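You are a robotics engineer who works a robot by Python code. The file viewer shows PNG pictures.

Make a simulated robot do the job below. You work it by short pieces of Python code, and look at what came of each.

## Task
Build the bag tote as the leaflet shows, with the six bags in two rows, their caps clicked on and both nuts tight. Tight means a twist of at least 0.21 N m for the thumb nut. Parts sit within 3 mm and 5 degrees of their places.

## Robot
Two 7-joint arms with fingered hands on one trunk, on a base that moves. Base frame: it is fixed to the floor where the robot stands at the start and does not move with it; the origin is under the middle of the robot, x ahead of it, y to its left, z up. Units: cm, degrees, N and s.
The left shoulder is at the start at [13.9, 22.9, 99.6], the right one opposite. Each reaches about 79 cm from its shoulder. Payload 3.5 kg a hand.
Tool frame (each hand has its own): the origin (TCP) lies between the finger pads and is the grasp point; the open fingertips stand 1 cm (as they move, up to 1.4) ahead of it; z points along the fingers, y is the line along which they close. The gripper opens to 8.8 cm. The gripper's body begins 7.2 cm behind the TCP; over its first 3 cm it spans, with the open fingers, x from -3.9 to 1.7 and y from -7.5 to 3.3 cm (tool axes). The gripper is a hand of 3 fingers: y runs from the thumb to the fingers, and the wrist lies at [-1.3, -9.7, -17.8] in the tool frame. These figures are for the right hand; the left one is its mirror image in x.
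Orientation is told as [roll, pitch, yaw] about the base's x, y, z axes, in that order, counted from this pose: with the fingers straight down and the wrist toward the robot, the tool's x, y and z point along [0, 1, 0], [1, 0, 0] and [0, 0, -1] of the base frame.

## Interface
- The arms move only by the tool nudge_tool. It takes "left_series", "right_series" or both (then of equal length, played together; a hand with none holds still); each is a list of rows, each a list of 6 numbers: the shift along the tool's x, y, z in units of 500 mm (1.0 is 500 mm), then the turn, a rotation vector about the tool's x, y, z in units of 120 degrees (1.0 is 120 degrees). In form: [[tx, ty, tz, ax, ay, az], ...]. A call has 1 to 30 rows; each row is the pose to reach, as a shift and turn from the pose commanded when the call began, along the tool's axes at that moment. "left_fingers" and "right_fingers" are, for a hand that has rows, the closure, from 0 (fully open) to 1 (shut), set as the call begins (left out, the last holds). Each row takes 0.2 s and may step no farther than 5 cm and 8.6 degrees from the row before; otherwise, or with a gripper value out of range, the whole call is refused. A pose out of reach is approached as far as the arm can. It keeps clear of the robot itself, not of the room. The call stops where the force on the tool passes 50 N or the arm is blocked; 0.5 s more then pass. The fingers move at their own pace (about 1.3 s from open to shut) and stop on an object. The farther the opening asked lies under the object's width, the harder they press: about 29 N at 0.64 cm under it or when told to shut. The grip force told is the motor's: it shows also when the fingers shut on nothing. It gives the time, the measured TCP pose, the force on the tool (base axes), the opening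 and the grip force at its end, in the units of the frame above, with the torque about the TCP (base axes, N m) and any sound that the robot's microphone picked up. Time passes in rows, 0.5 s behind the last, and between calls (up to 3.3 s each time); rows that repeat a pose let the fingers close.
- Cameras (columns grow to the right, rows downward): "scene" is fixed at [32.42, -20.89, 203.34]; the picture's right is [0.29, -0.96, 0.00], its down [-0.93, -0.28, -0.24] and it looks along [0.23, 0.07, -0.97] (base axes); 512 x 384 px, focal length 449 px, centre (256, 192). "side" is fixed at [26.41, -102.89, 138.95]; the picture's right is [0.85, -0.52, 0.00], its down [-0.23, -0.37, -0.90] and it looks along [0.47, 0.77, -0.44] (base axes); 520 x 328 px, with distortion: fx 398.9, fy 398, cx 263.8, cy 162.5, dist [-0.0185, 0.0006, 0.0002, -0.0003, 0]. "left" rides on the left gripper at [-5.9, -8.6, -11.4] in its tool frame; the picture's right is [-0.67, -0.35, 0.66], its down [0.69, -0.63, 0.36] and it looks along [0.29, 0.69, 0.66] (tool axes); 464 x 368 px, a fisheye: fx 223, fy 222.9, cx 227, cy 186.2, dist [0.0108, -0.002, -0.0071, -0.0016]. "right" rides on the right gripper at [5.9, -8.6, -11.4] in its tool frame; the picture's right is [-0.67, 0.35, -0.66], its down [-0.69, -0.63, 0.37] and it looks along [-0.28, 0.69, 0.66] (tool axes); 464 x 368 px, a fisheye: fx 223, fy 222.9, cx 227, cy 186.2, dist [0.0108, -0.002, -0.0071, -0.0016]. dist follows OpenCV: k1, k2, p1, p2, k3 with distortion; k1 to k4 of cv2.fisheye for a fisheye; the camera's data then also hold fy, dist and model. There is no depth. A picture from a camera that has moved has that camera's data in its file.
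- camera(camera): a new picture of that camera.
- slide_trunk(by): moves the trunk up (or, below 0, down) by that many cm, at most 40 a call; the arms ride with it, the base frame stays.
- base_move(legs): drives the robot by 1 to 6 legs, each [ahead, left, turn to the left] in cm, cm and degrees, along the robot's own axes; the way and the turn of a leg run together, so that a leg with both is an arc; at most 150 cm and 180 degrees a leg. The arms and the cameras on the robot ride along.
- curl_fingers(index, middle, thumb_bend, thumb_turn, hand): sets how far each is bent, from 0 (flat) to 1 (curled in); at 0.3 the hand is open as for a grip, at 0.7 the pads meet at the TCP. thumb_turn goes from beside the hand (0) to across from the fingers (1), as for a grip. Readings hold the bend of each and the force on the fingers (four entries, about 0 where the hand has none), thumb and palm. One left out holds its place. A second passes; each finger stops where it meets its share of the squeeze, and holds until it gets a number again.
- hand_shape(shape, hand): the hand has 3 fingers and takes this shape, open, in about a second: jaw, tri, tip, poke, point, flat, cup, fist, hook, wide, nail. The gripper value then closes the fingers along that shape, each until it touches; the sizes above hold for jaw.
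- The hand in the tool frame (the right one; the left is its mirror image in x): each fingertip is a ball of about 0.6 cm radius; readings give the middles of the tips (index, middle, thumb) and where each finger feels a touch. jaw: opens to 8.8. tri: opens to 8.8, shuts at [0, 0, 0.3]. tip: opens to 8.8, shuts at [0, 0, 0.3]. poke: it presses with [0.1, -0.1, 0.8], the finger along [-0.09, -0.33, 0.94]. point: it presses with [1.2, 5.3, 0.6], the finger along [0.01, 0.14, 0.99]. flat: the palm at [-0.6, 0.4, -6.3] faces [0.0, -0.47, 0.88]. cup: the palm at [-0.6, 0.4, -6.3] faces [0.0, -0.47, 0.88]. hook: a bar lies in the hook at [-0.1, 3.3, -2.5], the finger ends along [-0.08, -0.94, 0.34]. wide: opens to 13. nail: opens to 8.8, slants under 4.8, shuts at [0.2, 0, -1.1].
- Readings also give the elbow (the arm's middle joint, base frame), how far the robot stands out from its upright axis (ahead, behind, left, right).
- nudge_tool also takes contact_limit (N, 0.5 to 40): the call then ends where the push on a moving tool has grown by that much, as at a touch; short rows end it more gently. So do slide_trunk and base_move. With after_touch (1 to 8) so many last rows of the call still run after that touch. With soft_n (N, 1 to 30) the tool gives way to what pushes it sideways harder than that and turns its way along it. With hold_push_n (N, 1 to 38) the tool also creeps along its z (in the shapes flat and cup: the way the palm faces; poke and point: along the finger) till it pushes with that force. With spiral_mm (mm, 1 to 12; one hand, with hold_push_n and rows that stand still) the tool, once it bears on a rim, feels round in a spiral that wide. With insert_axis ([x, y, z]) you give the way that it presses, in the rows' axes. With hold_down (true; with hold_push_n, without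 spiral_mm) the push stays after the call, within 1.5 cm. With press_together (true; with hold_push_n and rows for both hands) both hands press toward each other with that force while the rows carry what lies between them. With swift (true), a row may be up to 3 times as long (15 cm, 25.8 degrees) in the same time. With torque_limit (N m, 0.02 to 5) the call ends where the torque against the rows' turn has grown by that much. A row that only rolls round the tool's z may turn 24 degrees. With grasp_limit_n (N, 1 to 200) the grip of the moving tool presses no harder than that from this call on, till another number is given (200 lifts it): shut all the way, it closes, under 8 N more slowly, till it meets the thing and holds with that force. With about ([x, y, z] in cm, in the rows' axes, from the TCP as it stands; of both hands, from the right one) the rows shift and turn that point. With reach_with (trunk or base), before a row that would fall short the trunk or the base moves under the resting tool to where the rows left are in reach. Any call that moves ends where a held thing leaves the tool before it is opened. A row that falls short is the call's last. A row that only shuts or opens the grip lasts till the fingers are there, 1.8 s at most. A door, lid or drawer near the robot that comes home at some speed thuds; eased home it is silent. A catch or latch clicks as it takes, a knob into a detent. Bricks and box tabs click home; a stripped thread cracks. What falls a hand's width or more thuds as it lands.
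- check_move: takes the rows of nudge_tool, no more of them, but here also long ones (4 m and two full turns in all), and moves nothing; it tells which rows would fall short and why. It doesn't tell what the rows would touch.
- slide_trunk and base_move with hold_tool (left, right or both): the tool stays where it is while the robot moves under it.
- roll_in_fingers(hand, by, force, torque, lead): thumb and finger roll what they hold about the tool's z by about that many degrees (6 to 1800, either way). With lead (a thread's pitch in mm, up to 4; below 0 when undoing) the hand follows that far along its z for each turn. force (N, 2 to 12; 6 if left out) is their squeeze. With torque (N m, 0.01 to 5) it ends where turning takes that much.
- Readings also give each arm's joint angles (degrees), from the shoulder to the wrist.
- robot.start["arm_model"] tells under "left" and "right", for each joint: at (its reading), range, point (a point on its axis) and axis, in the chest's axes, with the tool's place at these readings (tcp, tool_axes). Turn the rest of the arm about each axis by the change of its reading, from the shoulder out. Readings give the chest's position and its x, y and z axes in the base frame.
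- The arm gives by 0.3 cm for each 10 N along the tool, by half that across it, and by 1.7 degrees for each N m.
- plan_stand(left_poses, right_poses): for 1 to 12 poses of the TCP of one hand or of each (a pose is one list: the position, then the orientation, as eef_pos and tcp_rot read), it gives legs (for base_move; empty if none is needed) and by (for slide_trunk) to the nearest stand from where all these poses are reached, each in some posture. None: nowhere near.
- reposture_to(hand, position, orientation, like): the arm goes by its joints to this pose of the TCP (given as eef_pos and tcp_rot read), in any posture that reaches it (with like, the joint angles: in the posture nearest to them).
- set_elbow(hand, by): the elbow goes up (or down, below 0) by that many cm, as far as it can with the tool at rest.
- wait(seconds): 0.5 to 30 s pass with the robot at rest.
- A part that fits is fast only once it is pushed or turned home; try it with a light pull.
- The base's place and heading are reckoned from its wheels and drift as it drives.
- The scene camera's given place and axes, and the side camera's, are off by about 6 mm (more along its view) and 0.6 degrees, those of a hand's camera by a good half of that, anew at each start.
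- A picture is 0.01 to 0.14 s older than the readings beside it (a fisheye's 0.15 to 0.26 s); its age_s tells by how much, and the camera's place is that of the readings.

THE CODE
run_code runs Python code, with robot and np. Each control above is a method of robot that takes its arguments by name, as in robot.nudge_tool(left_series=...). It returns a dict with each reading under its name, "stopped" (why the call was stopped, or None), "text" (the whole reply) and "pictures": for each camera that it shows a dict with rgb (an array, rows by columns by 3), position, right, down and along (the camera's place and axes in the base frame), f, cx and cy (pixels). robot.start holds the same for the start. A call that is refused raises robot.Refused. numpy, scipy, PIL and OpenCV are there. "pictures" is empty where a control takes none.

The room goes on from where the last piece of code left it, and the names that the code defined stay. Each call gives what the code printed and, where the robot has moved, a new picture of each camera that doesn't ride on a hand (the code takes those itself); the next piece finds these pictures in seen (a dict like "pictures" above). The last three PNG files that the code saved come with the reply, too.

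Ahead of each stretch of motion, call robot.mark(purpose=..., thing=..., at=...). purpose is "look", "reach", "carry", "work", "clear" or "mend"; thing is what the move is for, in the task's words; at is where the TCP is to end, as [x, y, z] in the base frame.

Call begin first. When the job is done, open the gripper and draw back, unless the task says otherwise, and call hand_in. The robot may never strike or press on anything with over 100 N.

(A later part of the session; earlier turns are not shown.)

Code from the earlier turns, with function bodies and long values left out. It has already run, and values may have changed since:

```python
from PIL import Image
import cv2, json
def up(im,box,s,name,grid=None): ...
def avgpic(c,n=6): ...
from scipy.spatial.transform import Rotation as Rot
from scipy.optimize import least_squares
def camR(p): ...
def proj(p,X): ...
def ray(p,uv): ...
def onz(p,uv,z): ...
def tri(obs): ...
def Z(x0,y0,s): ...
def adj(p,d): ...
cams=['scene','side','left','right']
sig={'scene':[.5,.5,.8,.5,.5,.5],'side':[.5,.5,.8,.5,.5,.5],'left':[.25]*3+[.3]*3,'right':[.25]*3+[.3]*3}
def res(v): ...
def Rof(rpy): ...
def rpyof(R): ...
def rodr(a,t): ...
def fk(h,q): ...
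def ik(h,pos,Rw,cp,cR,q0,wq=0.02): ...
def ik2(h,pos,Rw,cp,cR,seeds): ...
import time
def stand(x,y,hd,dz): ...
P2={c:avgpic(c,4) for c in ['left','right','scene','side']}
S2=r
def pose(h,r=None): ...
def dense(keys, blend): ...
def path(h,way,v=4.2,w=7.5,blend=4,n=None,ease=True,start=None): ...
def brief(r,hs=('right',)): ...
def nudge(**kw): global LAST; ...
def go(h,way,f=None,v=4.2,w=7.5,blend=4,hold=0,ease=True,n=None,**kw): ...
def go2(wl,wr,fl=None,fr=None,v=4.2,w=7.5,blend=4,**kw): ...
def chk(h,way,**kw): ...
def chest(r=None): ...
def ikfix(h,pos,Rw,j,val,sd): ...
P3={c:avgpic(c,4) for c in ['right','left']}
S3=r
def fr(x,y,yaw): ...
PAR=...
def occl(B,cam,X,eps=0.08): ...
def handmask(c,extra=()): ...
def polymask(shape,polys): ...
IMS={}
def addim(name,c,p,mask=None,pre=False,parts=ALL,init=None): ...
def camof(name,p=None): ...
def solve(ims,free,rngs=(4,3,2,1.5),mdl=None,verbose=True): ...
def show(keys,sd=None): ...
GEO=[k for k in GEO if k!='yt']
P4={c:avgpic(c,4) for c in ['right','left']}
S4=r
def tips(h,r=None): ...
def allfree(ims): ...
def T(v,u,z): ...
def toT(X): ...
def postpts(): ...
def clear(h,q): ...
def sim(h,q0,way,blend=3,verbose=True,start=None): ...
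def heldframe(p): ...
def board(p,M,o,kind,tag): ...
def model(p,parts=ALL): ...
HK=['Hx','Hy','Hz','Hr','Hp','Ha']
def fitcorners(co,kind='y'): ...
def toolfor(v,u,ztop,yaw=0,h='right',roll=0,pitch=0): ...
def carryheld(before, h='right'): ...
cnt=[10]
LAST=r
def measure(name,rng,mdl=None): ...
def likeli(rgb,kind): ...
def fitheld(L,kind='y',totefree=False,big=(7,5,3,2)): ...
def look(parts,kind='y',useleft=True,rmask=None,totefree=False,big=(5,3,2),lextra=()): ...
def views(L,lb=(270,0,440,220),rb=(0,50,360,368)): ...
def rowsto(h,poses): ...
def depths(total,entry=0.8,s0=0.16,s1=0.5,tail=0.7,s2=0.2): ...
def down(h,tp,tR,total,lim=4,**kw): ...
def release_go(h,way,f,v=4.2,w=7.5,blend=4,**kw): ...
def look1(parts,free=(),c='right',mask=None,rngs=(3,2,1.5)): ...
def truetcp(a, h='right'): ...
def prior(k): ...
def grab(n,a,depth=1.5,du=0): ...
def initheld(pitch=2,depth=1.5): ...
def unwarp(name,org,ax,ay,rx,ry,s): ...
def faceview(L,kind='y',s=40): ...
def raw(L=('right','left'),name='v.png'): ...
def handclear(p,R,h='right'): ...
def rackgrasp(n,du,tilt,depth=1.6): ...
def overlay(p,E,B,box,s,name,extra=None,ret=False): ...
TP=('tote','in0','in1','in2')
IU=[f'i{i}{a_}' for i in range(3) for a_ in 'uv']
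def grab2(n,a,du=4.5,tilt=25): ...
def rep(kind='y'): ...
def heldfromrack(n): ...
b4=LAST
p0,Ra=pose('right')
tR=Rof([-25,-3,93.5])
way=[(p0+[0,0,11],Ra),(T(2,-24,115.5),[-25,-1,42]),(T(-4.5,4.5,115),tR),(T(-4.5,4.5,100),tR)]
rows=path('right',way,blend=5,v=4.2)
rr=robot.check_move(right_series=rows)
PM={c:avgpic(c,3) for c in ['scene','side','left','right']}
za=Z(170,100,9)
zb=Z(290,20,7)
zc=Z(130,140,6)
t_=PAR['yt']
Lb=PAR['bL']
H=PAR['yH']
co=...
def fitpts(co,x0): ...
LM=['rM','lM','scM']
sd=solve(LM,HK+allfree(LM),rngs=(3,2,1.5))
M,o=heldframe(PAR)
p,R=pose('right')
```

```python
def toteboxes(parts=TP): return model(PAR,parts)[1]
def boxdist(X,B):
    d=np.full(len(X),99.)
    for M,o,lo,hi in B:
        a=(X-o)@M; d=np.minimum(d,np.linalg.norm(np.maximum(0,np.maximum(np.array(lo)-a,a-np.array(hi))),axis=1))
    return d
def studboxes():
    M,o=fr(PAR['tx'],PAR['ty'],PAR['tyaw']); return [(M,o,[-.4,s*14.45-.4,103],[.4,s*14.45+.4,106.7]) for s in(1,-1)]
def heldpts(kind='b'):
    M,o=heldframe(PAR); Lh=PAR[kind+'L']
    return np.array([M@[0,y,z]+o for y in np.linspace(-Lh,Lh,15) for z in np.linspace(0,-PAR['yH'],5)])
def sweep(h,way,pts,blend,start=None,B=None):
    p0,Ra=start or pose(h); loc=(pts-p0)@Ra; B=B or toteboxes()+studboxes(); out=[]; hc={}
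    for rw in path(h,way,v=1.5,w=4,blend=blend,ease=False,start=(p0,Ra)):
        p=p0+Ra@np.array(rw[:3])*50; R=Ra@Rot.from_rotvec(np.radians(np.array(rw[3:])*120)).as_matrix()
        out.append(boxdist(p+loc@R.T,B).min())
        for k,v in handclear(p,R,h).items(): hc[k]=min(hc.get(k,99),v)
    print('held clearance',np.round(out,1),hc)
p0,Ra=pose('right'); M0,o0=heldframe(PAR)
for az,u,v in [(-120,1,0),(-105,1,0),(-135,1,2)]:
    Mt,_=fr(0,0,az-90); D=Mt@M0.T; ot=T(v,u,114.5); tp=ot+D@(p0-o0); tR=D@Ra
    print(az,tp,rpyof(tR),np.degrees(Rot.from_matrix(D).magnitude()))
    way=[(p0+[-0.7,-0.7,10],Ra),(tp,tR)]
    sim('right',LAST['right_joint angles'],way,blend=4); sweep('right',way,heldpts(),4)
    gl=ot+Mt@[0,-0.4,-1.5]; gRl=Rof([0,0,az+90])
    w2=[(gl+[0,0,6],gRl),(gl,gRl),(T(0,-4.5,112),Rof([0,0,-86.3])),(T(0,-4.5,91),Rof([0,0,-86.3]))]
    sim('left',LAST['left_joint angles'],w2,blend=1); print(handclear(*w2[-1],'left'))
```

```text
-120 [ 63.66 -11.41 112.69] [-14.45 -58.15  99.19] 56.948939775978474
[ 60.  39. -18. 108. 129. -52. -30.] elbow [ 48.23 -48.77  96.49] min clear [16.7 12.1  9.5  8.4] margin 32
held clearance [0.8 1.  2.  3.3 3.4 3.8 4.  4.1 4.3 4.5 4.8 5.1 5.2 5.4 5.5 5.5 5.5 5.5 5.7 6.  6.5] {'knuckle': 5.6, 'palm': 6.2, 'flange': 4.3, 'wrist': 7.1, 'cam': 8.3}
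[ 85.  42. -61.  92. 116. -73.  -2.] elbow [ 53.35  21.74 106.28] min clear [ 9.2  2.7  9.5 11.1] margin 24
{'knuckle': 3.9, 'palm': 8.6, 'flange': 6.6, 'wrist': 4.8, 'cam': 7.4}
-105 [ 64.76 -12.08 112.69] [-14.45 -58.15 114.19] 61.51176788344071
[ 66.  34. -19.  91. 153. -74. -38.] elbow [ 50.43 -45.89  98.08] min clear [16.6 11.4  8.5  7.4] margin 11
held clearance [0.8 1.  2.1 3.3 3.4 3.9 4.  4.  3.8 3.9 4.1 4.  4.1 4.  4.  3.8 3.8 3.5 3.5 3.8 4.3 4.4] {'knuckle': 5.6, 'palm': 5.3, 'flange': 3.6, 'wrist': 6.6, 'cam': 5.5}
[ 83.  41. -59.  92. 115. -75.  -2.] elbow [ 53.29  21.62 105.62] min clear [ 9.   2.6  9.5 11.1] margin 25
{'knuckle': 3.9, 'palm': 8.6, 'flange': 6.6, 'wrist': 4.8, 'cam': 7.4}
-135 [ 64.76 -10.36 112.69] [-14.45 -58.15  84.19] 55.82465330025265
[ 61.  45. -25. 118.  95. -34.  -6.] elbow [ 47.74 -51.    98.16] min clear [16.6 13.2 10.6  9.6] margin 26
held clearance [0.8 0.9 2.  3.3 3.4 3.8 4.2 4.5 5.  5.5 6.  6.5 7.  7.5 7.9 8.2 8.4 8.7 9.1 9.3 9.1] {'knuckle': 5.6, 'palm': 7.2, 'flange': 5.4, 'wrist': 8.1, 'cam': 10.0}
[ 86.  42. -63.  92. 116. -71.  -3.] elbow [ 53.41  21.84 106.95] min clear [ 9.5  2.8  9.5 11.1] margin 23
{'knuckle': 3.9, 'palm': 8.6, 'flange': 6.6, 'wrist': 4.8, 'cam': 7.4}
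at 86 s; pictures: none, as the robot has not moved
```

```python
az=-125
Mt,_=fr(0,0,az-90); D=Mt@M0.T; ot=T(1,1,114.0); tp=ot+D@(p0-o0); tR=D@Ra
way=[(p0+[-0.7,-0.7,10],Ra),(tp,tR)]
rr=robot.check_move(right_series=path('right',way,v=2.0,w=4.5,blend=4)); print(rr['text'][:300])
if 'every row is in reach' in rr['text']:
    robot.mark(purpose='mend',thing='twisted blue divider: lift it and hold it upright for the left hand',at=list(tp))
    b4=LAST; r=go('right',way,v=2.0,w=4.5,blend=4); print(r['right_elbow'],r['right_fingertips'],r.get('right_touch')); carryheld(b4)
    PM2={c:avgpic(c,3) for c in ['scene','side','left','right']}
    E,B=model(PAR,('heldb',))
    ims_=[overlay(adj(PM2[c],np.array([PAR[f'{c}{i}'] for i in range(6)])),E,B,bx,s,None,ret=True) for c,bx,s in [('scene',(160,80,320,240),5),('side',(150,40,310,200),5)]]
    Image.fromarray(np.hstack(ims_)).save('a.png')
    ims_=[overlay(adj(PM2[c],np.array([PAR[f'{c}{i}'] for i in range(6)])),E,B,(0,0,464,368),2,None,ret=True) for c in ('left','right')]
    Image.fromarray(np.hstack(ims_)).save('b.png')
```

```text
every row is in reach
right fingertips at the last pose, as now bent (base frame): [[63.8, -12.0, 111.4], [65.1, -10.5, 112.8], [65.7, -11.5, 113.2]]
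t=90.1 stopped=None
 right: pos [64.08, -11.26, 112.17] rot [-14.7, -58.2, 94.3] F [0.0, 0.8, -0.8] T [-0.03, 0.04, -0.02] w 0.0 grip 29.4 ff [5.1, 23.2, 0.0, 0.0, 28.3, 0.0] q [59.6, 40.4, -20.1, 110.9, 120.8, -45.4, -26.3]
  >> right joints allow a turn about the tool's z of: [10.0, -230.0]
[47.74, -49.58, 96.29] [[0.4, -1.11, -0.46], [-0.93, 0.97, 0.33], [-1.83, 0.69, -0.61]] [[0.07, -1.19, -0.64], [-1.2, 2.01, -0.63], [-1.42, 0.8, -0.47]]
at 90 s; pictures: scene, side, a.png, b.png
```

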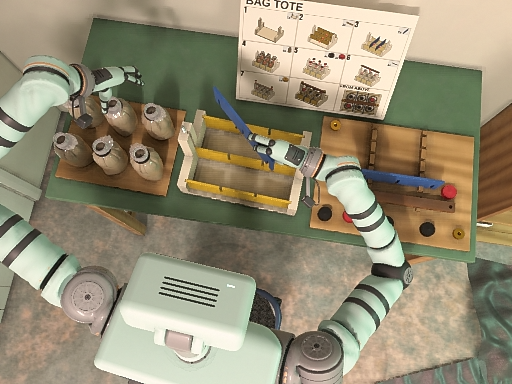

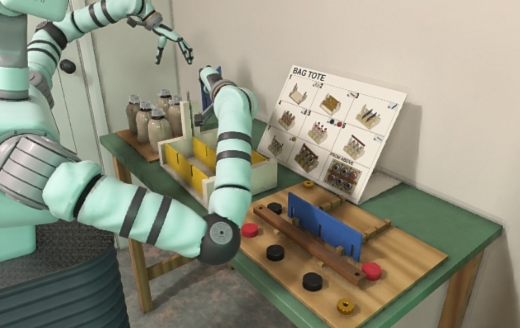

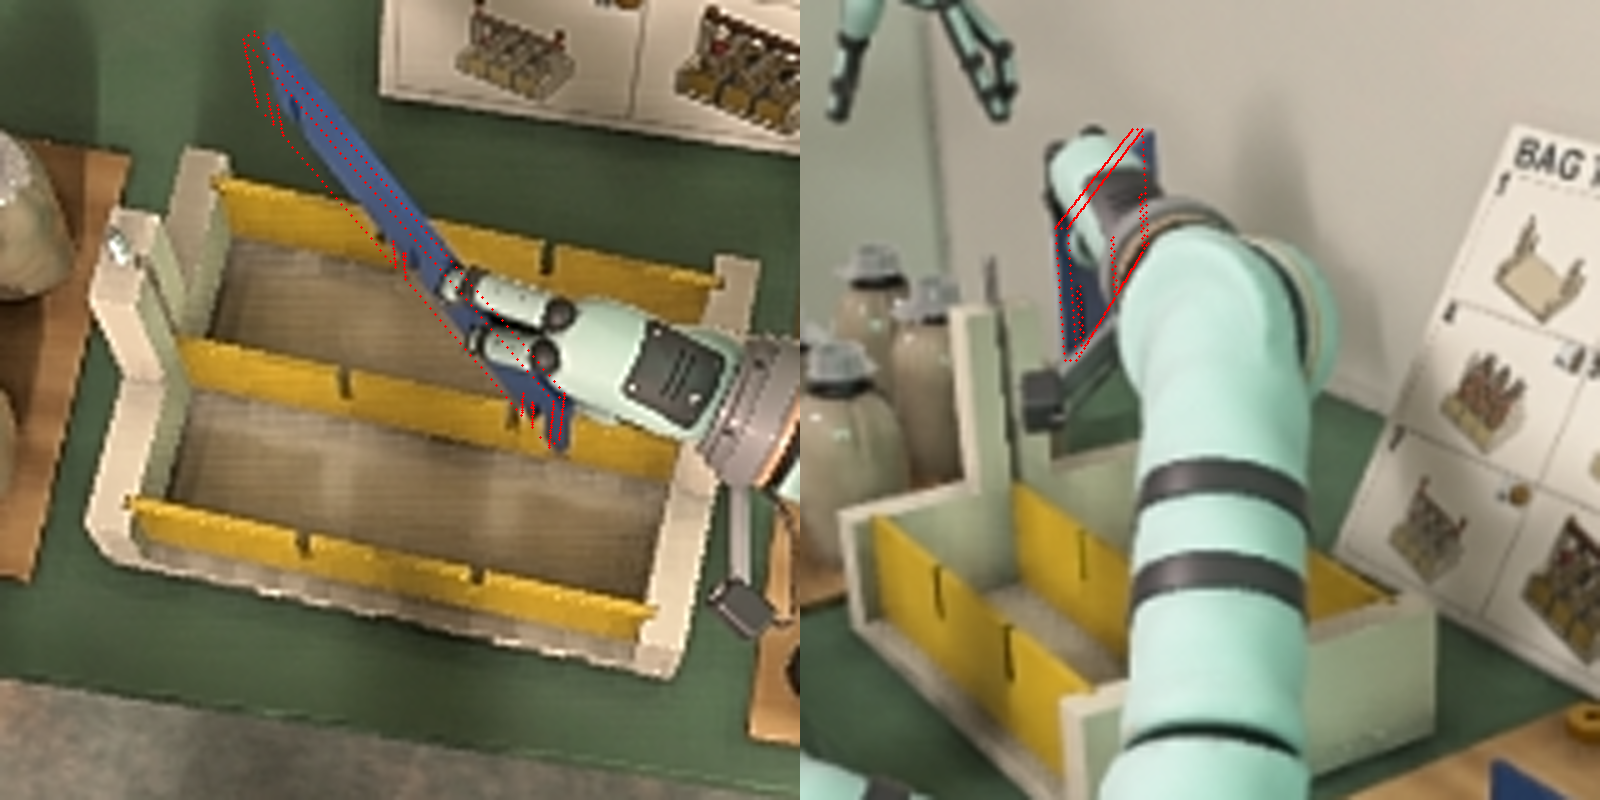

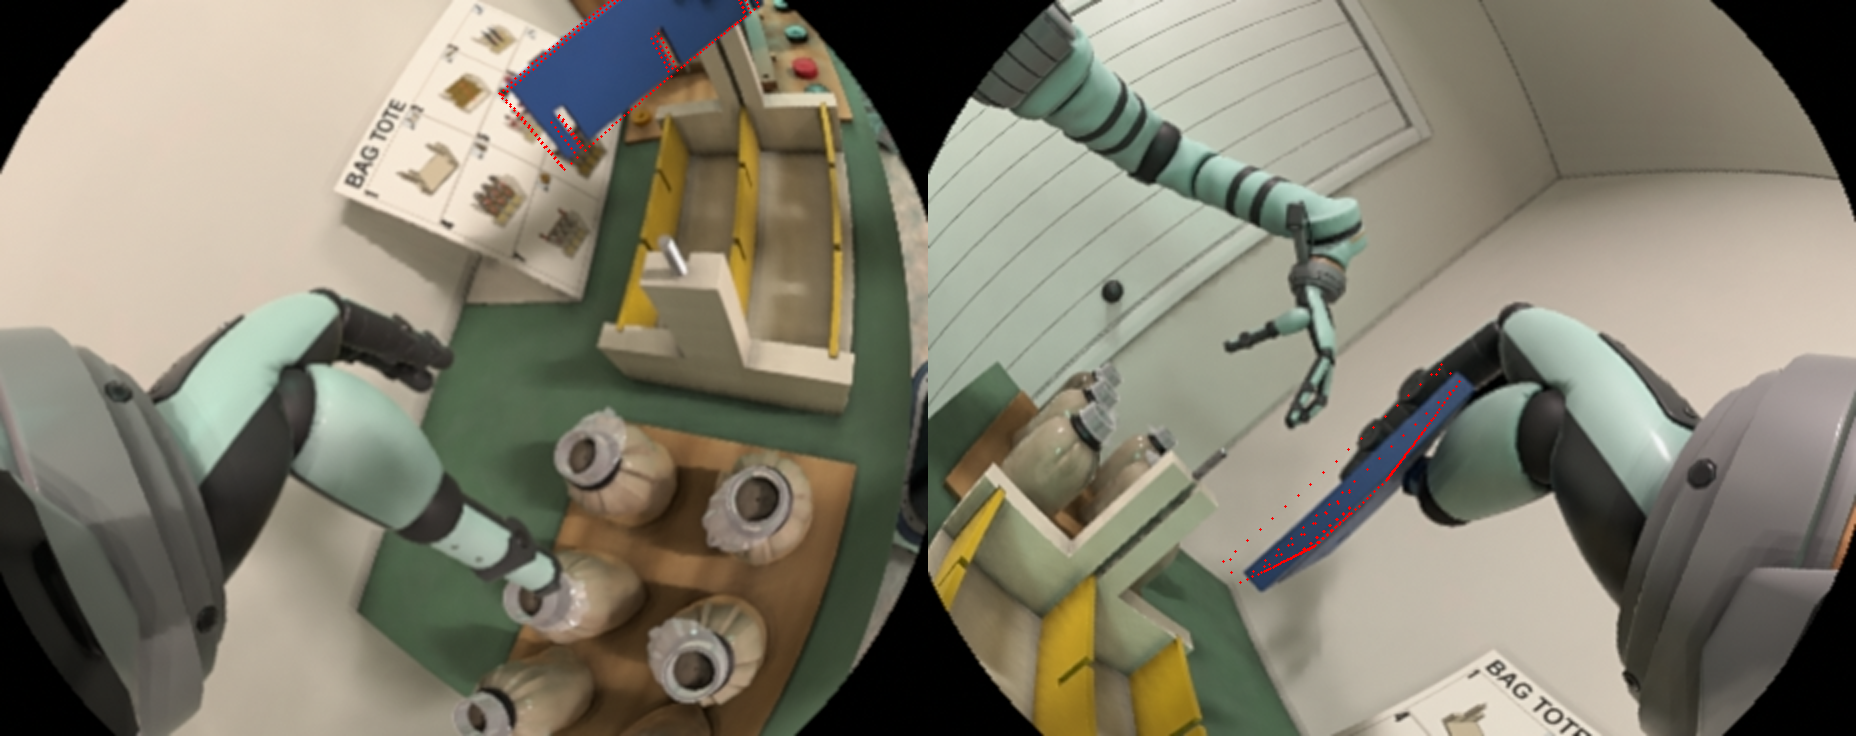

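```python
PRI=[0.09,0.13]
def prior(k):
    if k in('dx','dy'): return 0,0.4
    if k=='da': return 0,0.4
    for c in cams:
        if k[:-1]==c: return 0,sig[c][int(k[-1])]
    if '_' in k: return 0,(PRI[0] if int(k[-1])<3 else PRI[1])
    return None
addim('scN','scene',PM2['scene'],polymask((384,512),[[(0,0),(172,60),(172,384),(0,384)],[(247,131),(280,137),(330,145),(420,260),(330,384),(300,210),(273,163),(253,152)]]),parts=TP+('heldb',))
addim('lN','left',PM2['left'],parts=TP+('heldb',)); IMS['lN']['mask']|=polymask((368,464),[[(375,0),(464,0),(464,45),(375,45)]])
addim('rN','right',PM2['right'],parts=TP,mask=handmask('right',[[(150,285),(200,225),(262,175),(312,250),(235,262),(170,305)]]))
IMS['rM']['parts']=TP; IMS['rM']['mask']=IMS['rN']['mask']
PRI[:]=[0.4,0.4]
for n in ['rM','rN']:
    for i in range(6): PAR[f'{n}_{i}']=0
    solve([n],allfree([n]),rngs=(8,6,4,3,2,1.5)); print(n,np.array([PAR[f'{n}_{i}'] for i in range(6)]))
PRI[:]=[0.09,0.13]
PAR['Hy']-=0.5; PAR['Ha']-=2
fitheld(['scN','lN'],'b',big=(7,5,3,2))
E,B=model(PAR,TP+('heldb',))
Image.fromarray(np.hstack([overlay(camof('rM'),E,B,(0,80,300,368),3,None,ret=True),overlay(camof('rN'),E,B,(0,80,300,368),3,None,ret=True)])).save('a.png')
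Image.fromarray(np.hstack([overlay(camof('scN'),E,B,(190,80,300,180),7,None,ret=True),overlay(camof('lN'),E,B,(245,0,395,100),7,None,ret=True)])).save('b.png')
```

```text
{'rM': (303, 0.29)}
rM [-0.4  -0.45 -0.35 -0.16  0.03 -0.06]
{'rN': (233, 0.16)}
rN [-0.31 -0.44 -0.65 -0.21 -0.1  -0.31]
{'scN': (31, 0.21), 'lN': (76, 0.29)}
Hx=67.40, Hy=-8.74, Hz=113.60, Hr=-0.51, Hp=3.05, Ha=143.83
{'scN': (244, 0.1), 'lN': (453, 0.13)}
Hx=67.48±0.03, Hy=-8.37±0.04, Hz=113.97±0.04, Hr=-0.16±0.26, Hp=0.81±0.37, Ha=143.00±0.28, tx=66.80, ty=-8.55, tyaw=3.71
scN [0 0 0 0 0 0]
lN [-0.15 -0.03  0.01 -0.04 -0.17 -0.04]
at 90 s; pictures: a.png, b.png
```

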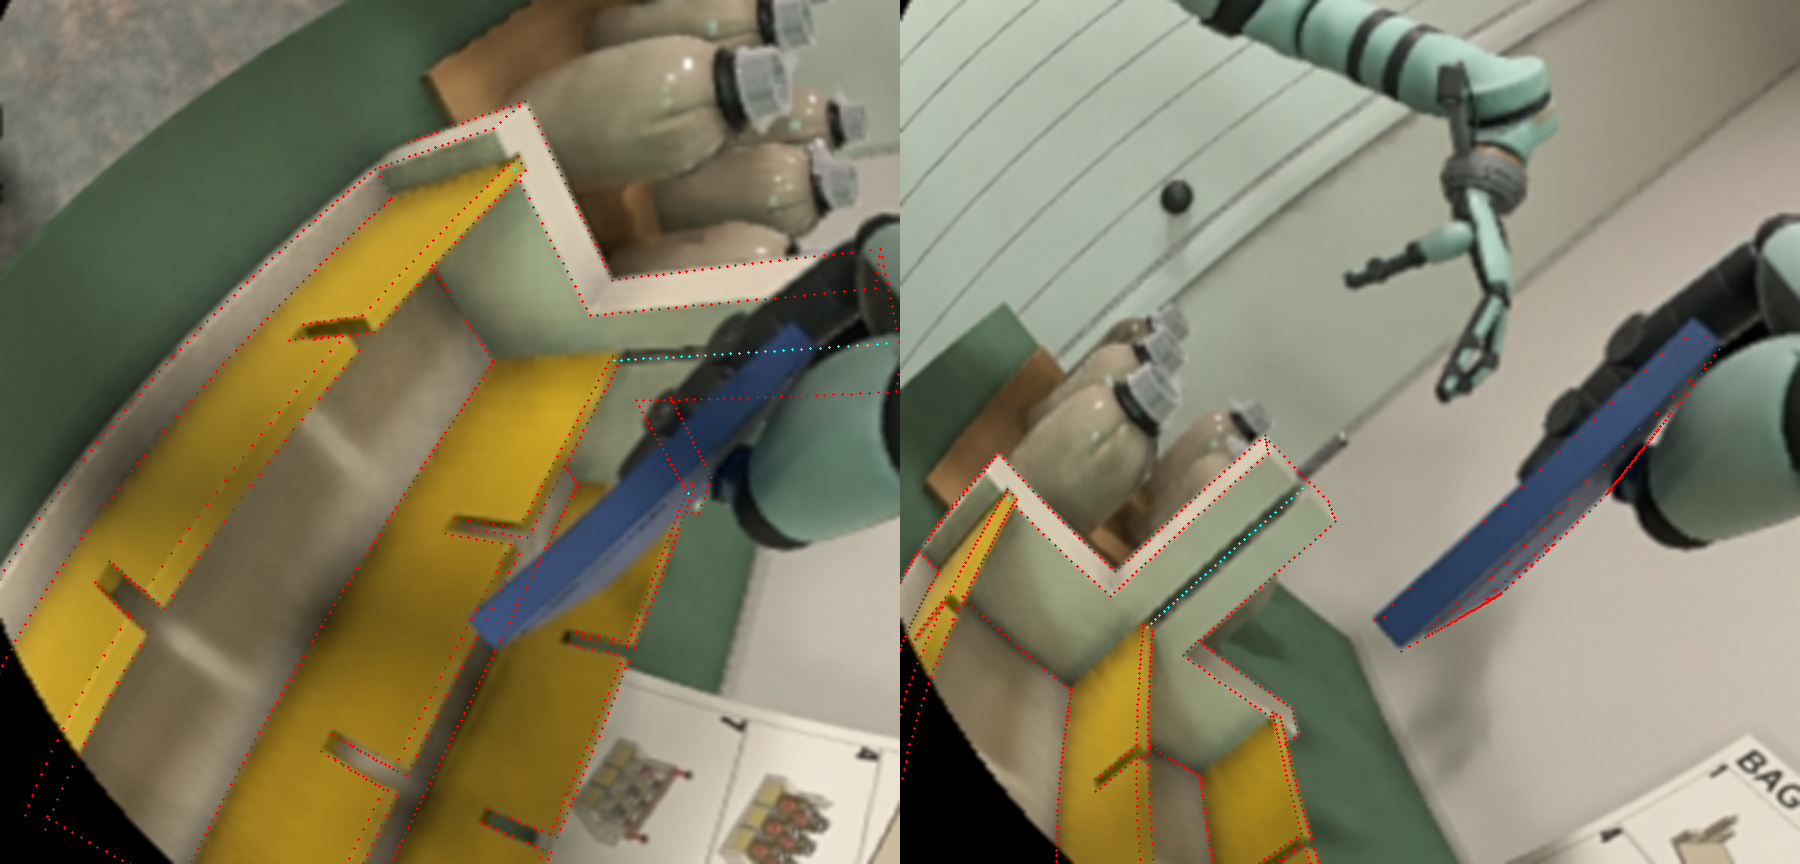

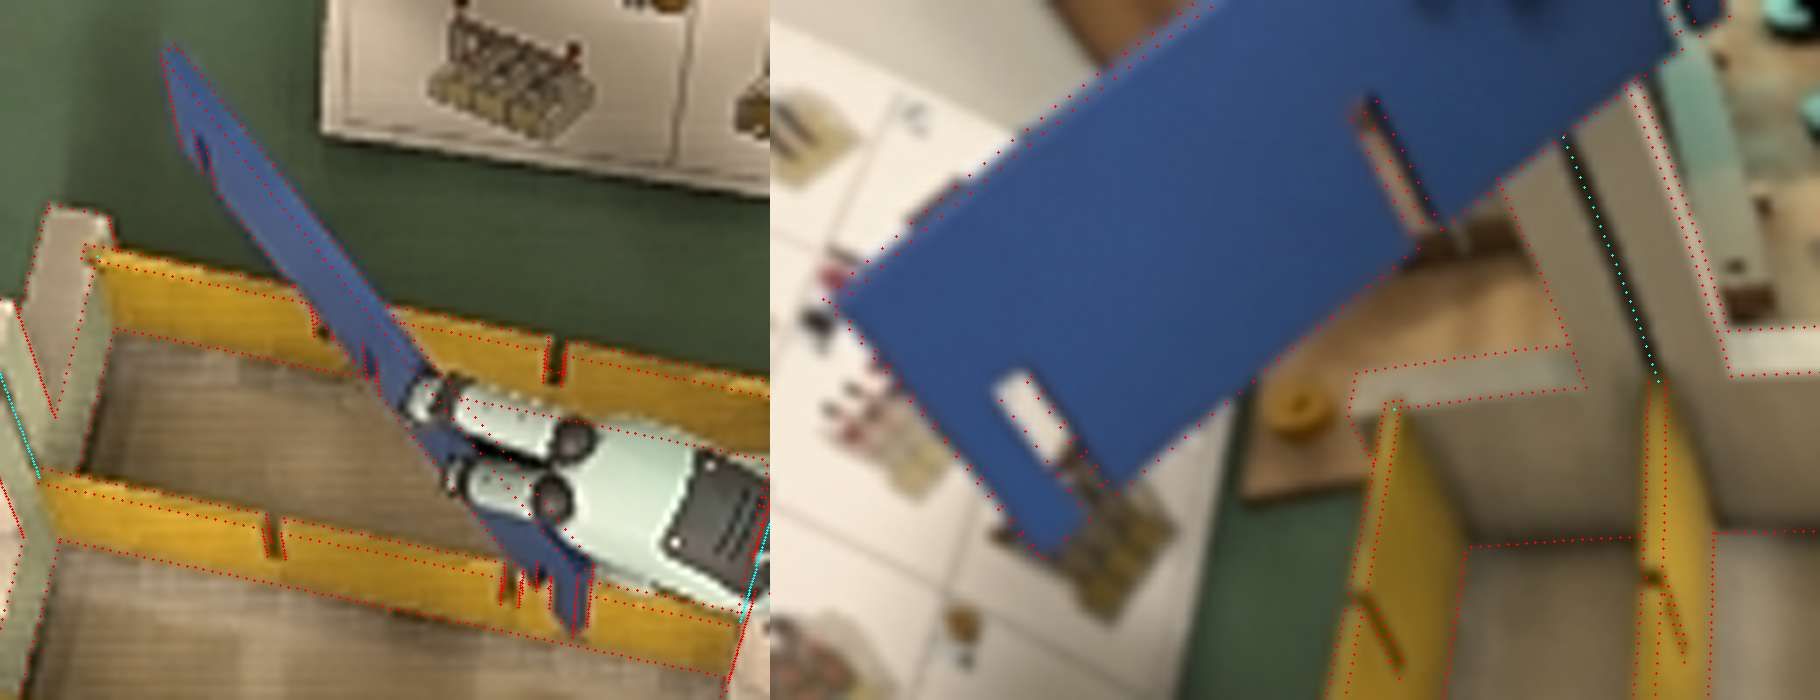

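```python
Mh,oh=heldframe(PAR)
def leftgrasp(dy=-0.8,depth=1.5):
    Mh,oh=heldframe(PAR); R=np.array([-Mh[:,1],-Mh[:,0],-Mh[:,2]]).T
    return oh+Mh@[0,dy,-depth],R
gl,gRl=leftgrasp(); print(gl,rpyof(gRl),np.linalg.det(gRl))
way=[([67.5,9,120],[0,0,-33]),(gl+[0,0,7],gRl),(gl+[0,0,3.8],gRl)]
rr=robot.check_move(left_series=path('left',way+[(gl,gRl)],blend=3)); print(rr['text'][:300])
robot.mark(purpose='mend',thing='blue divider: left hand takes it over',at=list(way[-1][0]))
r=go('left',way,f=0.76,v=3.5,blend=3); print(r['left_elbow'],r['left_fingertips'])
maskLh=handmask('left',[[(180,215),(230,195),(300,150),(312,250),(230,280),(185,250)]])
cnt[0]=30; addim('l30','left',avgpic('left',3),mask=maskLh,parts=TP+('heldb','leaf')); addim('sc30','scene',avgpic('scene',3),np.zeros((384,512),bool),parts=TP+('heldb',))
E,B=model(PAR,TP+('heldb','leaf'))
overlay(camof('l30'),E,B,(0,0,464,368),3,'a.png',extra=tips('left'))
up(avgpic('right',2)['rgb'],(100,50,400,320),4,'b.png')
```

```text
[ 67.98  -7.74 112.47] [  0.16  -0.81 -37.  ] 1.0000000000000007
every row is in reach
left fingertips at the last pose, as now bent (base frame): [[71.7, -11.1, 112.4], [72.6, -10.0, 112.3], [64.1, -4.8, 112.3]]
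t=93.6 stopped=None
 left: pos [68.03, -7.86, 116.48] rot [0.2, -0.7, -36.8] F [-0.4, -0.7, -0.5] T [0.02, -0.03, -0.02] w 2.14 grip 0.1 ff [0.0, 0.0, 0.1, 0.0, 0.0, 0.0] q [121.4, 57.9, -68.9, 95.8, 123.0, -87.8, 59.4]
  >> left joints allow a turn about the tool's z of: [70.0, -100.0]
[49.03, 23.7, 125.29] [[-0.54, 1.63, 0.29], [0.91, 1.64, 0.29], [-0.03, -1.71, 0.25]]
at 94 s; pictures: scene, side, a.png, b.png
```

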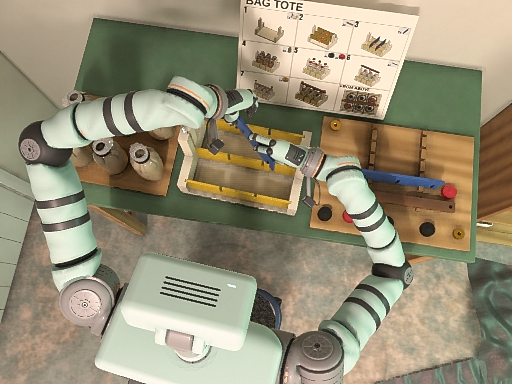

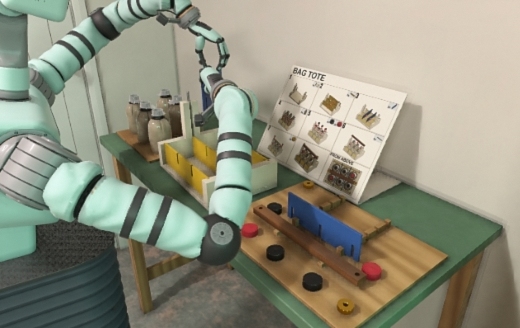

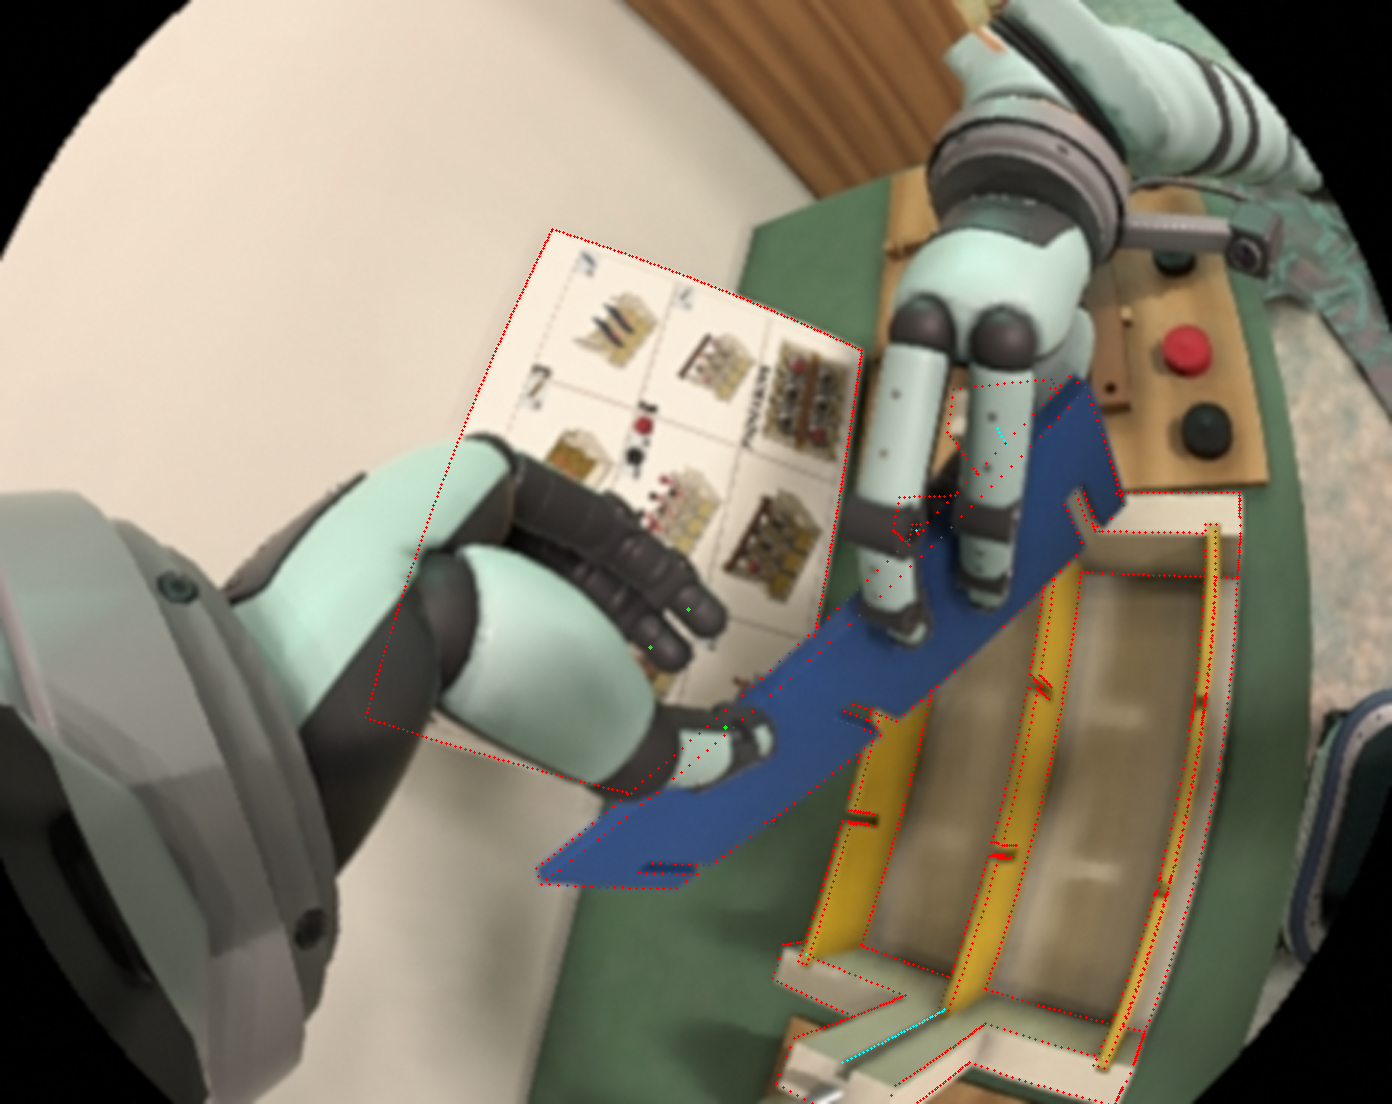

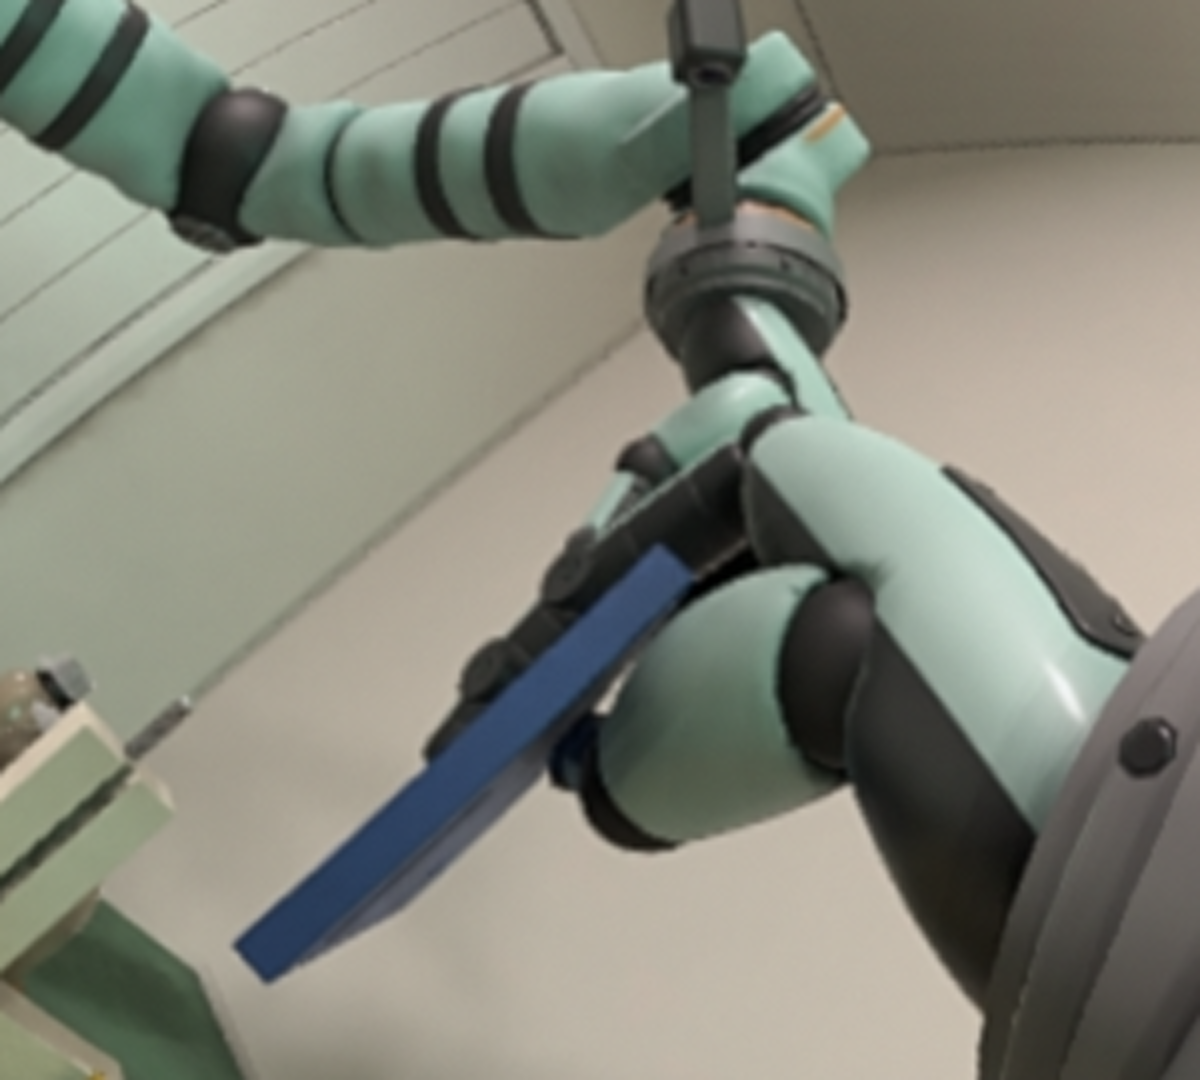

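```python
S30=LAST
def tipview(p,r,h,d,box,s=8):
    q=adj(p,np.array(d,float)); x0,y0,x1,y1=box
    c=cv2.resize(np.ascontiguousarray(p['rgb'][y0:y1,x0:x1]),None,fx=s,fy=s,interpolation=cv2.INTER_CUBIC)
    c=np.clip((c/255.)**0.6*255,0,255).astype(np.uint8)
    for X in tips(h,r):
        u,v=proj(q,X)[0]; rad=0.6/np.linalg.norm(X-q['position'])*223*s
        cv2.circle(c,(int((u-x0+.5)*s),int((v-y0+.5)*s)),int(rad),(0,255,0),1); cv2.circle(c,(int((u-x0+.5)*s),int((v-y0+.5)*s)),2,(0,255,0),-1)
    return c
mR=[PAR[f'right{i}'] for i in range(6)]; mL=[PAR[f'left{i}'] for i in range(6)]
top=np.hstack([tipview(P4['right'],S4,'right',[0]*6,(190,190,260,270)),tipview(P4['right'],S4,'right',mR,(190,190,260,270)),tipview(P3['right'],S3,'right',mR,(220,150,290,230))])
bot=np.hstack([tipview(IMS['l30']['p'],S30,'left',[0]*6,(195,185,265,265)),tipview(IMS['l30']['p'],S30,'left',mL,(195,185,265,265)),tipview(P2['left'],S2,'left',[0]*6,(170,145,240,225))])
Image.fromarray(np.vstack([top,bot])).save('a.png'); print(np.array(mR),np.array(mL))
```

```text
[ 0.1   0.03 -0.17 -0.06 -0.22  0.25] [ 0.3   0.05 -0.23 -0.19  0.17  0.43]
at 94 s; pictures: a.png
```

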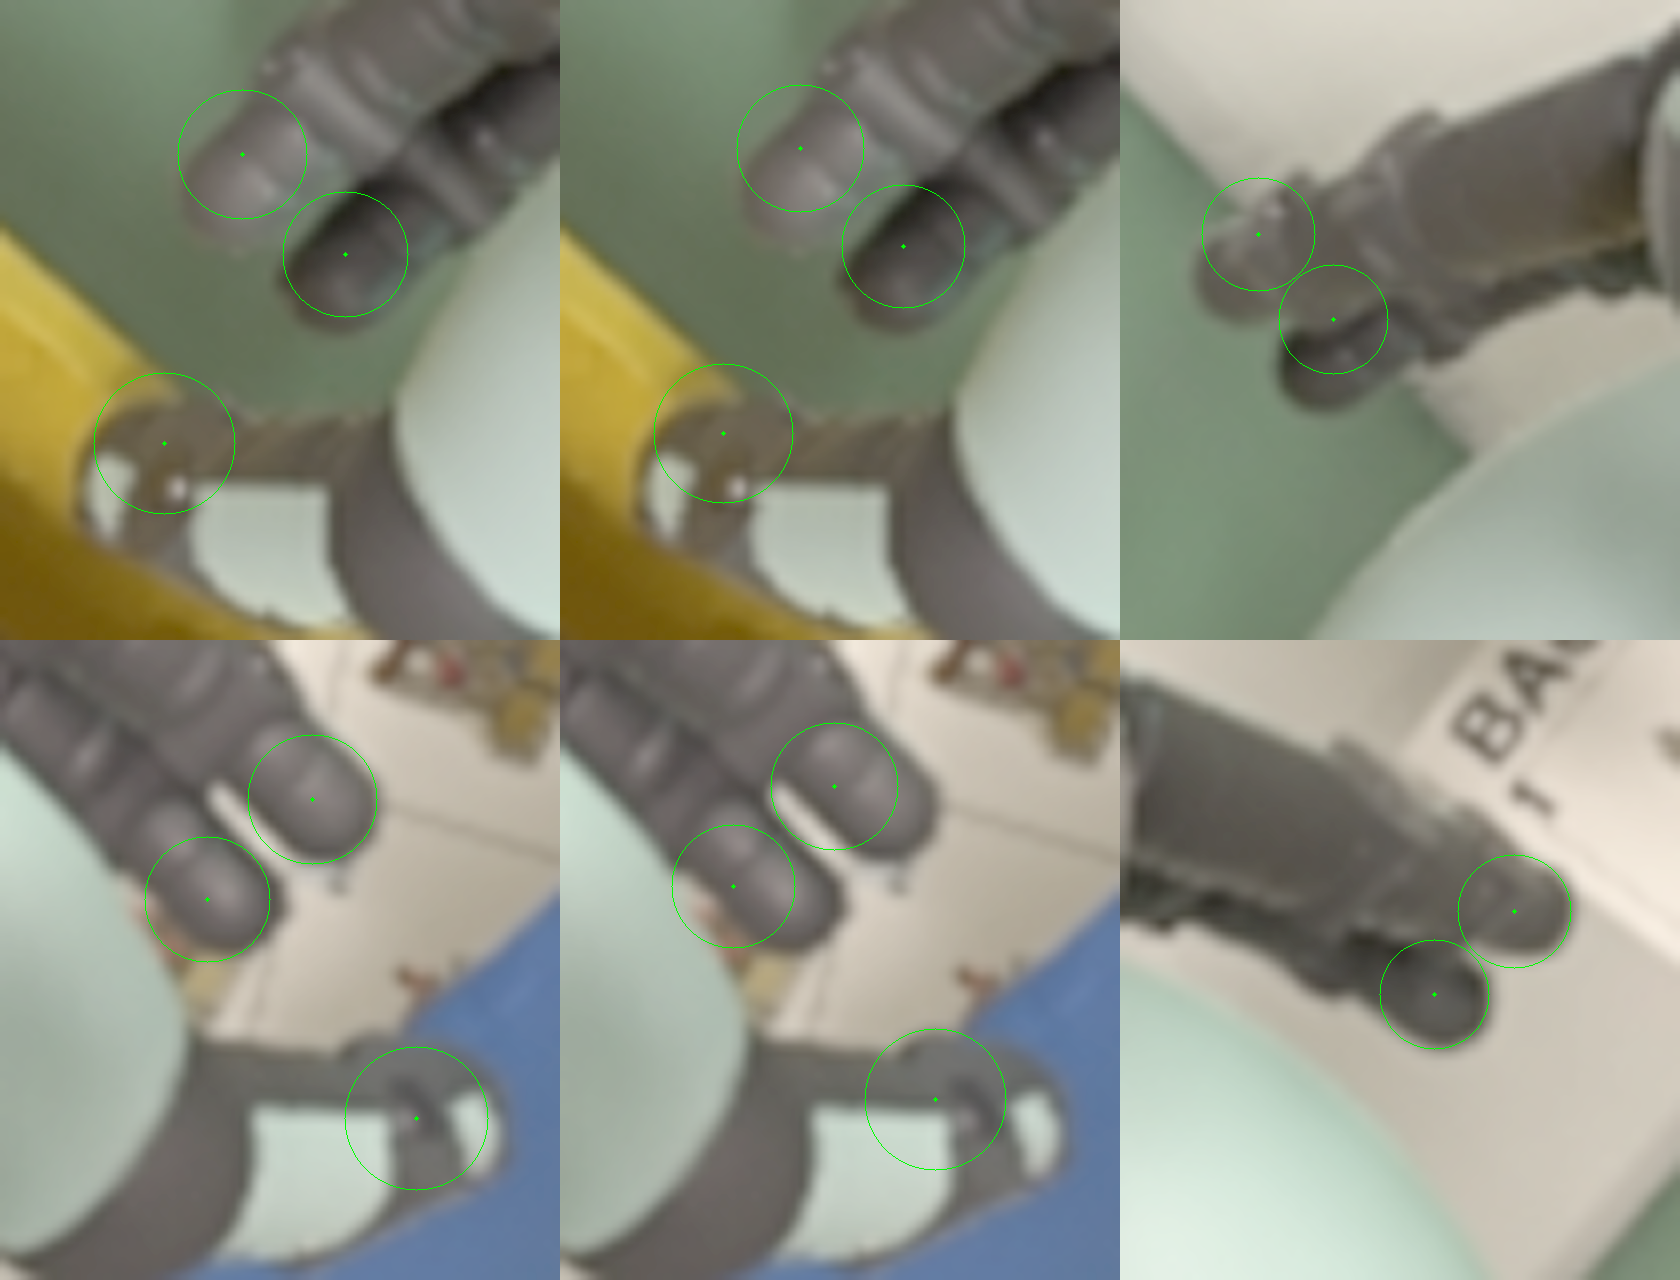

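```python
TIPOBS=[('right',P4['right'],tips('right',S4)[:2],[(219.0,213.5),(231.6,223.9)]),('right',P3['right'],tips('right',S3)[:2],[(235.1,183.5),(245.4,195.0)]),
('left',IMS['l30']['p'],tips('left',S30)[:2],[(234.75,204.75),(223.0,216.6)]),('left',P2['left'],tips('left',S2)[:2],[(219.5,177.6),(209.25,189.5)])]
def extra(p): return np.concatenate([(proj(adj(q,np.array([p[f'{h}{i}'] for i in range(6)])),X)-np.array(uv)).ravel()/0.8 for h,q,X,uv in TIPOBS])
def solve(ims,free,rngs=(4,3,2,1.5),mdl=None,verbose=True,nfev=8):
    mdl=mdl or model; ex='right0' in free
    for rng in rngs:
        Ms={n:measure(n,rng,mdl) for n in ims}
        x0=np.array([PAR[k] for k in free]); pri=[prior(k) or (PAR[k],1.0 if k not in HK[3:] else 5.0) for k in free]; mu,sg=np.array(pri).T
        def f(x,split=False):
            p=dict(PAR); p.update(zip(free,x)); r=[]; cache={}
            for n in ims:
                m=Ms[n]; parts=IMS[n]['parts']
                if len(m)==0: r.append(np.zeros(0)); continue
                if parts not in cache:
                    E,_=mdl(p,parts); cache[parts]=(np.array([e[0] for e in E]),np.array([e[1] for e in E]))
                A,Bb=cache[parts]; ei=m[:,0].astype(int); X=A[ei]+(Bb[ei]-A[ei])*m[:,1:2]
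                q=camof(n,p); e=((proj(q,X)-m[:,2:4])*m[:,4:6]).sum(1)
                r.append(e if split else e*m[:,6]/0.6)
            if split: return r
            r=np.concatenate(r); k=0.7
            r=np.sign(r)*k*np.sqrt(np.log1p((r/k)**2))
            return np.r_[r,(x-mu)/sg,extra(p) if ex else []]
        s=least_squares(f,x0,max_nfev=nfev,x_scale=0.1)
        PAR.update(zip(free,s.x))
    if verbose: print({n:(len(e),round(float(np.median(np.abs(e))),2)) for n,e in zip(ims,f(s.x,True)) if len(e)})
    return dict(zip(free,np.sqrt(np.diag(np.linalg.inv(s.jac.T@s.jac)))))
IMS['l30']['mask']|=polymask((368,464),[[(278,165),(295,80),(320,0),(464,0),(440,100),(365,100),(362,122),(345,135),(335,205),(300,218),(280,200)]])
IMS['r21']['parts']=('tray','b2','b1','leaf')
GI=['sc','sd','l0','r0','l1','r1','l2','r2','r3','l4','r4','r15','r18','r21','rM','rN','sc22','l30','scN','lN']
G3=[k for k in GEO if k not in('yt','yL','zf')]+HK+IU
t=time.time(); sd=solve(GI,G3+allfree(GI),rngs=(2,1.5,1.5),nfev=10); print(time.time()-t); show(G3,sd); print(extra(PAR))
for n in GI: print(n,np.array([PAR[f'{n}_{i}'] for i in range(6)],float))
```

```text
{'sc': (617, 0.12), 'sd': (582, 0.12), 'l0': (483, 0.13), 'r0': (464, 0.12), 'l1': (502, 0.14), 'r1': (473, 0.15), 'l2': (524, 0.1), 'r2': (467, 0.11), 'r3': (459, 0.25), 'l4': (368, 0.13), 'r4': (405, 0.22), 'r15': (323, 0.18), 'r18': (274, 0.15), 'r21': (155, 0.1), 'rM': (312, 0.19), 'rN': (230, 0.17), 'sc22': (364, 0.09), 'l30': (434, 0.11), 'scN': (245, 0.12), 'lN': (459, 0.14)}
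93.86353158950806
tx=67.06±0.05, ty=-8.30±0.04, tyaw=3.69±0.06, zl=92.71±0.02, zp=103.75±0.03, Li=13.19±0.01, Lo=15.52±0.01, Wd=10.66±0.01, wp=2.38±0.01, g=9.00±0.02, rx=73.95±0.06, ry=-48.00±0.04, ryaw=7.10±0.08, rz=85.62±0.03, rW=16.08±0.02, rL=21.02±0.02, yz=92.62±0.03, bL=10.57±0.02, bz=92.62±0.03, y3x=87.44±0.05, y3y=-46.33±0.05, y3a=7.11±0.08, y2x=83.96±0.05, y2y=-46.78±0.05, y2a=7.10±0.08, y1x=80.49±0.05, y1y=-47.20±0.04, y1a=7.07±0.07, b2x=77.00±0.05, b2y=-47.61±0.04, b2a=7.04±0.08, b1x=73.55±0.05, b1y=-48.31±0.05, b1a=6.96±0.09, hx=68.45±0.06, hy=-48.59±0.06, ha=6.70±0.15, hz=88.07±0.06, hL=15.75±0.04, hw=1.34±0.02, l0x=85.69±0.07, l0y=0.23±0.05, l0z=85.08±0.07, l1x=90.84±0.06, l1y=-41.58±0.04, l1z=85.22±0.06, l2x=105.70±0.07, l2y=-39.67±0.05, l2z=111.31±0.04, l3x=100.48±0.09, l3y=1.98±0.06, l3z=111.36±0.05, scene0=0.26±0.13, scene1=-0.34±0.16, scene2=0.45±0.10, scene3=0.16±0.07, scene4=0.19±0.06, scene5=0.87±0.06, side0=-0.49±0.14, side1=0.03±0.12, side2=-0.20±0.10, side3=-0.17±0.07, side4=0.15±0.07, side5=0.09±0.06, left0=-0.11±0.04, left1=0.03±0.03, left2=-0.04±0.06, left3=-0.10±0.07, left4=0.16±0.07, left5=0.45±0.07, right0=0.15±0.03, right1=-0.41±0.03, right2=-0.21±0.05, right3=-0.26±0.07, right4=-0.26±0.06, right5=0.23±0.06, dx=-0.43±0.06, dy=0.16±0.08, da=-0.19±0.07, Hx=67.80±0.05, Hy=-8.25±0.05, Hz=113.98±0.04, Hr=-0.24±0.22, Hp=1.01±0.26, Ha=143.06±0.16, i0u=-0.01±0.04, i0v=0.12±0.03, i1u=-0.03±0.04, i1v=0.08±0.01, i2u=-0.00±0.04, i2v=0.05±0.02
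[-0.08 -0.63  0.19  1.44  1.5  -0.33  0.34 -1.66 -0.17 -1.51 -1.71 -0.56  0.09  0.18  0.35 -1.69]
sc [0. 0. 0. 0. 0. 0.]
sd [0. 0. 0. 0. 0. 0.]
l0 [ 0.16 -0.05  0.15 -0.04  0.05  0.04]
r0 [ 0.   -0.14  0.04  0.14  0.01  0.09]
l1 [-0.01  0.11 -0.16  0.01  0.1   0.07]
r1 [ 0.08 -0.01 -0.11  0.13  0.16  0.07]
l2 [ 0.1  -0.04  0.08 -0.05  0.09 -0.02]
r2 [-0.11 -0.04  0.13 -0.01 -0.02 -0.06]
r3 [ 0.01 -0.04  0.12 -0.04 -0.02 -0.01]
l4 [-0.04  0.17 -0.11 -0.12  0.04  0.04]
r4 [-0.07  0.05  0.03 -0.1  -0.   -0.09]
r15 [ 0.15  0.2   0.07 -0.04  0.01 -0.03]
r18 [ 0.12  0.02 -0.07 -0.05  0.02  0.03]
r21 [-0.01 -0.11  0.02 -0.04 -0.18  0.09]
rM [-0.18  0.05 -0.05  0.01 -0.02  0.09]
rN [-0.2   0.1  -0.18 -0.15 -0.17 -0.13]
sc22 [0. 0. 0. 0. 0. 0.]
l30 [ 0.06  0.18  0.04  0.01 -0.01 -0.07]
scN [0. 0. 0. 0. 0. 0.]
lN [-0.08  0.09 -0.04 -0.13 -0.12 -0.01]
at 94 s; pictures: none, as the robot has not moved
```

```python
PAR['zf']=PAR['zl']-PAR['yH']; PAR['z0']=85.05
pt,Rt=truetcp('l30','left'); p,R=pose('left'); gl,gRl=leftgrasp(-0.7,1.6); print(pt,gl,rpyof(Rt),rpyof(gRl))
tg=gl+(p-pt); D=gRl@Rt.T
robot.mark(purpose='mend',thing='blue divider: left hand takes it over',at=list(gl))
r=go('left',[(tg+[0,0,2.8],D@R),(tg,D@R)],v=1.2,blend=0.5,contact_limit=4)
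if not r['stopped']:
    r=nudge(left_series=[[0]*6],left_fingers=1.0); print(r['left_fingertips'],r.get('left_touch'),r['right_fingertips'],r['right_ft_force'])
raw(('left','right'))
```

```text
[ 68.01  -7.72 116.35] [ 68.25  -7.7  112.38] [  0.15  -0.74 -36.75] [  0.24  -1.01 -36.94]
t=95.8 stopped=None
 left: pos [68.42, -7.8, 112.32] rot [0.2, -0.7, -36.8] F [0.1, 0.7, 0.8] T [0.04, 0.02, -0.02] w 2.14 grip 0.0 ff [0.0, 0.1, 0.0, 0.0, 0.0, 0.0] q [118.4, 59.0, -71.2, 100.5, 117.6, -82.4, 60.0]
  >> left joints allow a turn about the tool's z of: [80.0, -110.0]
t=97.1 stopped=None
 left: pos [68.46, -7.77, 112.3] rot [0.2, -0.7, -36.8] F [0.5, 0.4, -0.6] T [0.02, -0.02, 0.01] w 0.01 grip 28.8 ff [15.2, 7.5, 0.0, 0.0, 23.2, 0.0] q [118.4, 59.0, -71.2, 100.4, 117.6, -82.4, 59.9]
  >> left joints allow a turn about the tool's z of: [80.0, -110.0]
[[-0.45, 0.49, 0.34], [0.8, 0.5, 0.3], [0.04, -0.79, 0.22]] [[-0.4, 0.1, 0.37], [0.75, 0.11, 0.37], [0.01, -0.5, 0.17]] [[0.4, -1.11, -0.46], [-0.93, 0.97, 0.33], [-1.83, 0.69, -0.61]] [-0.8, -0.1, 0.5]
at 97 s; pictures: scene, side, v.png
```

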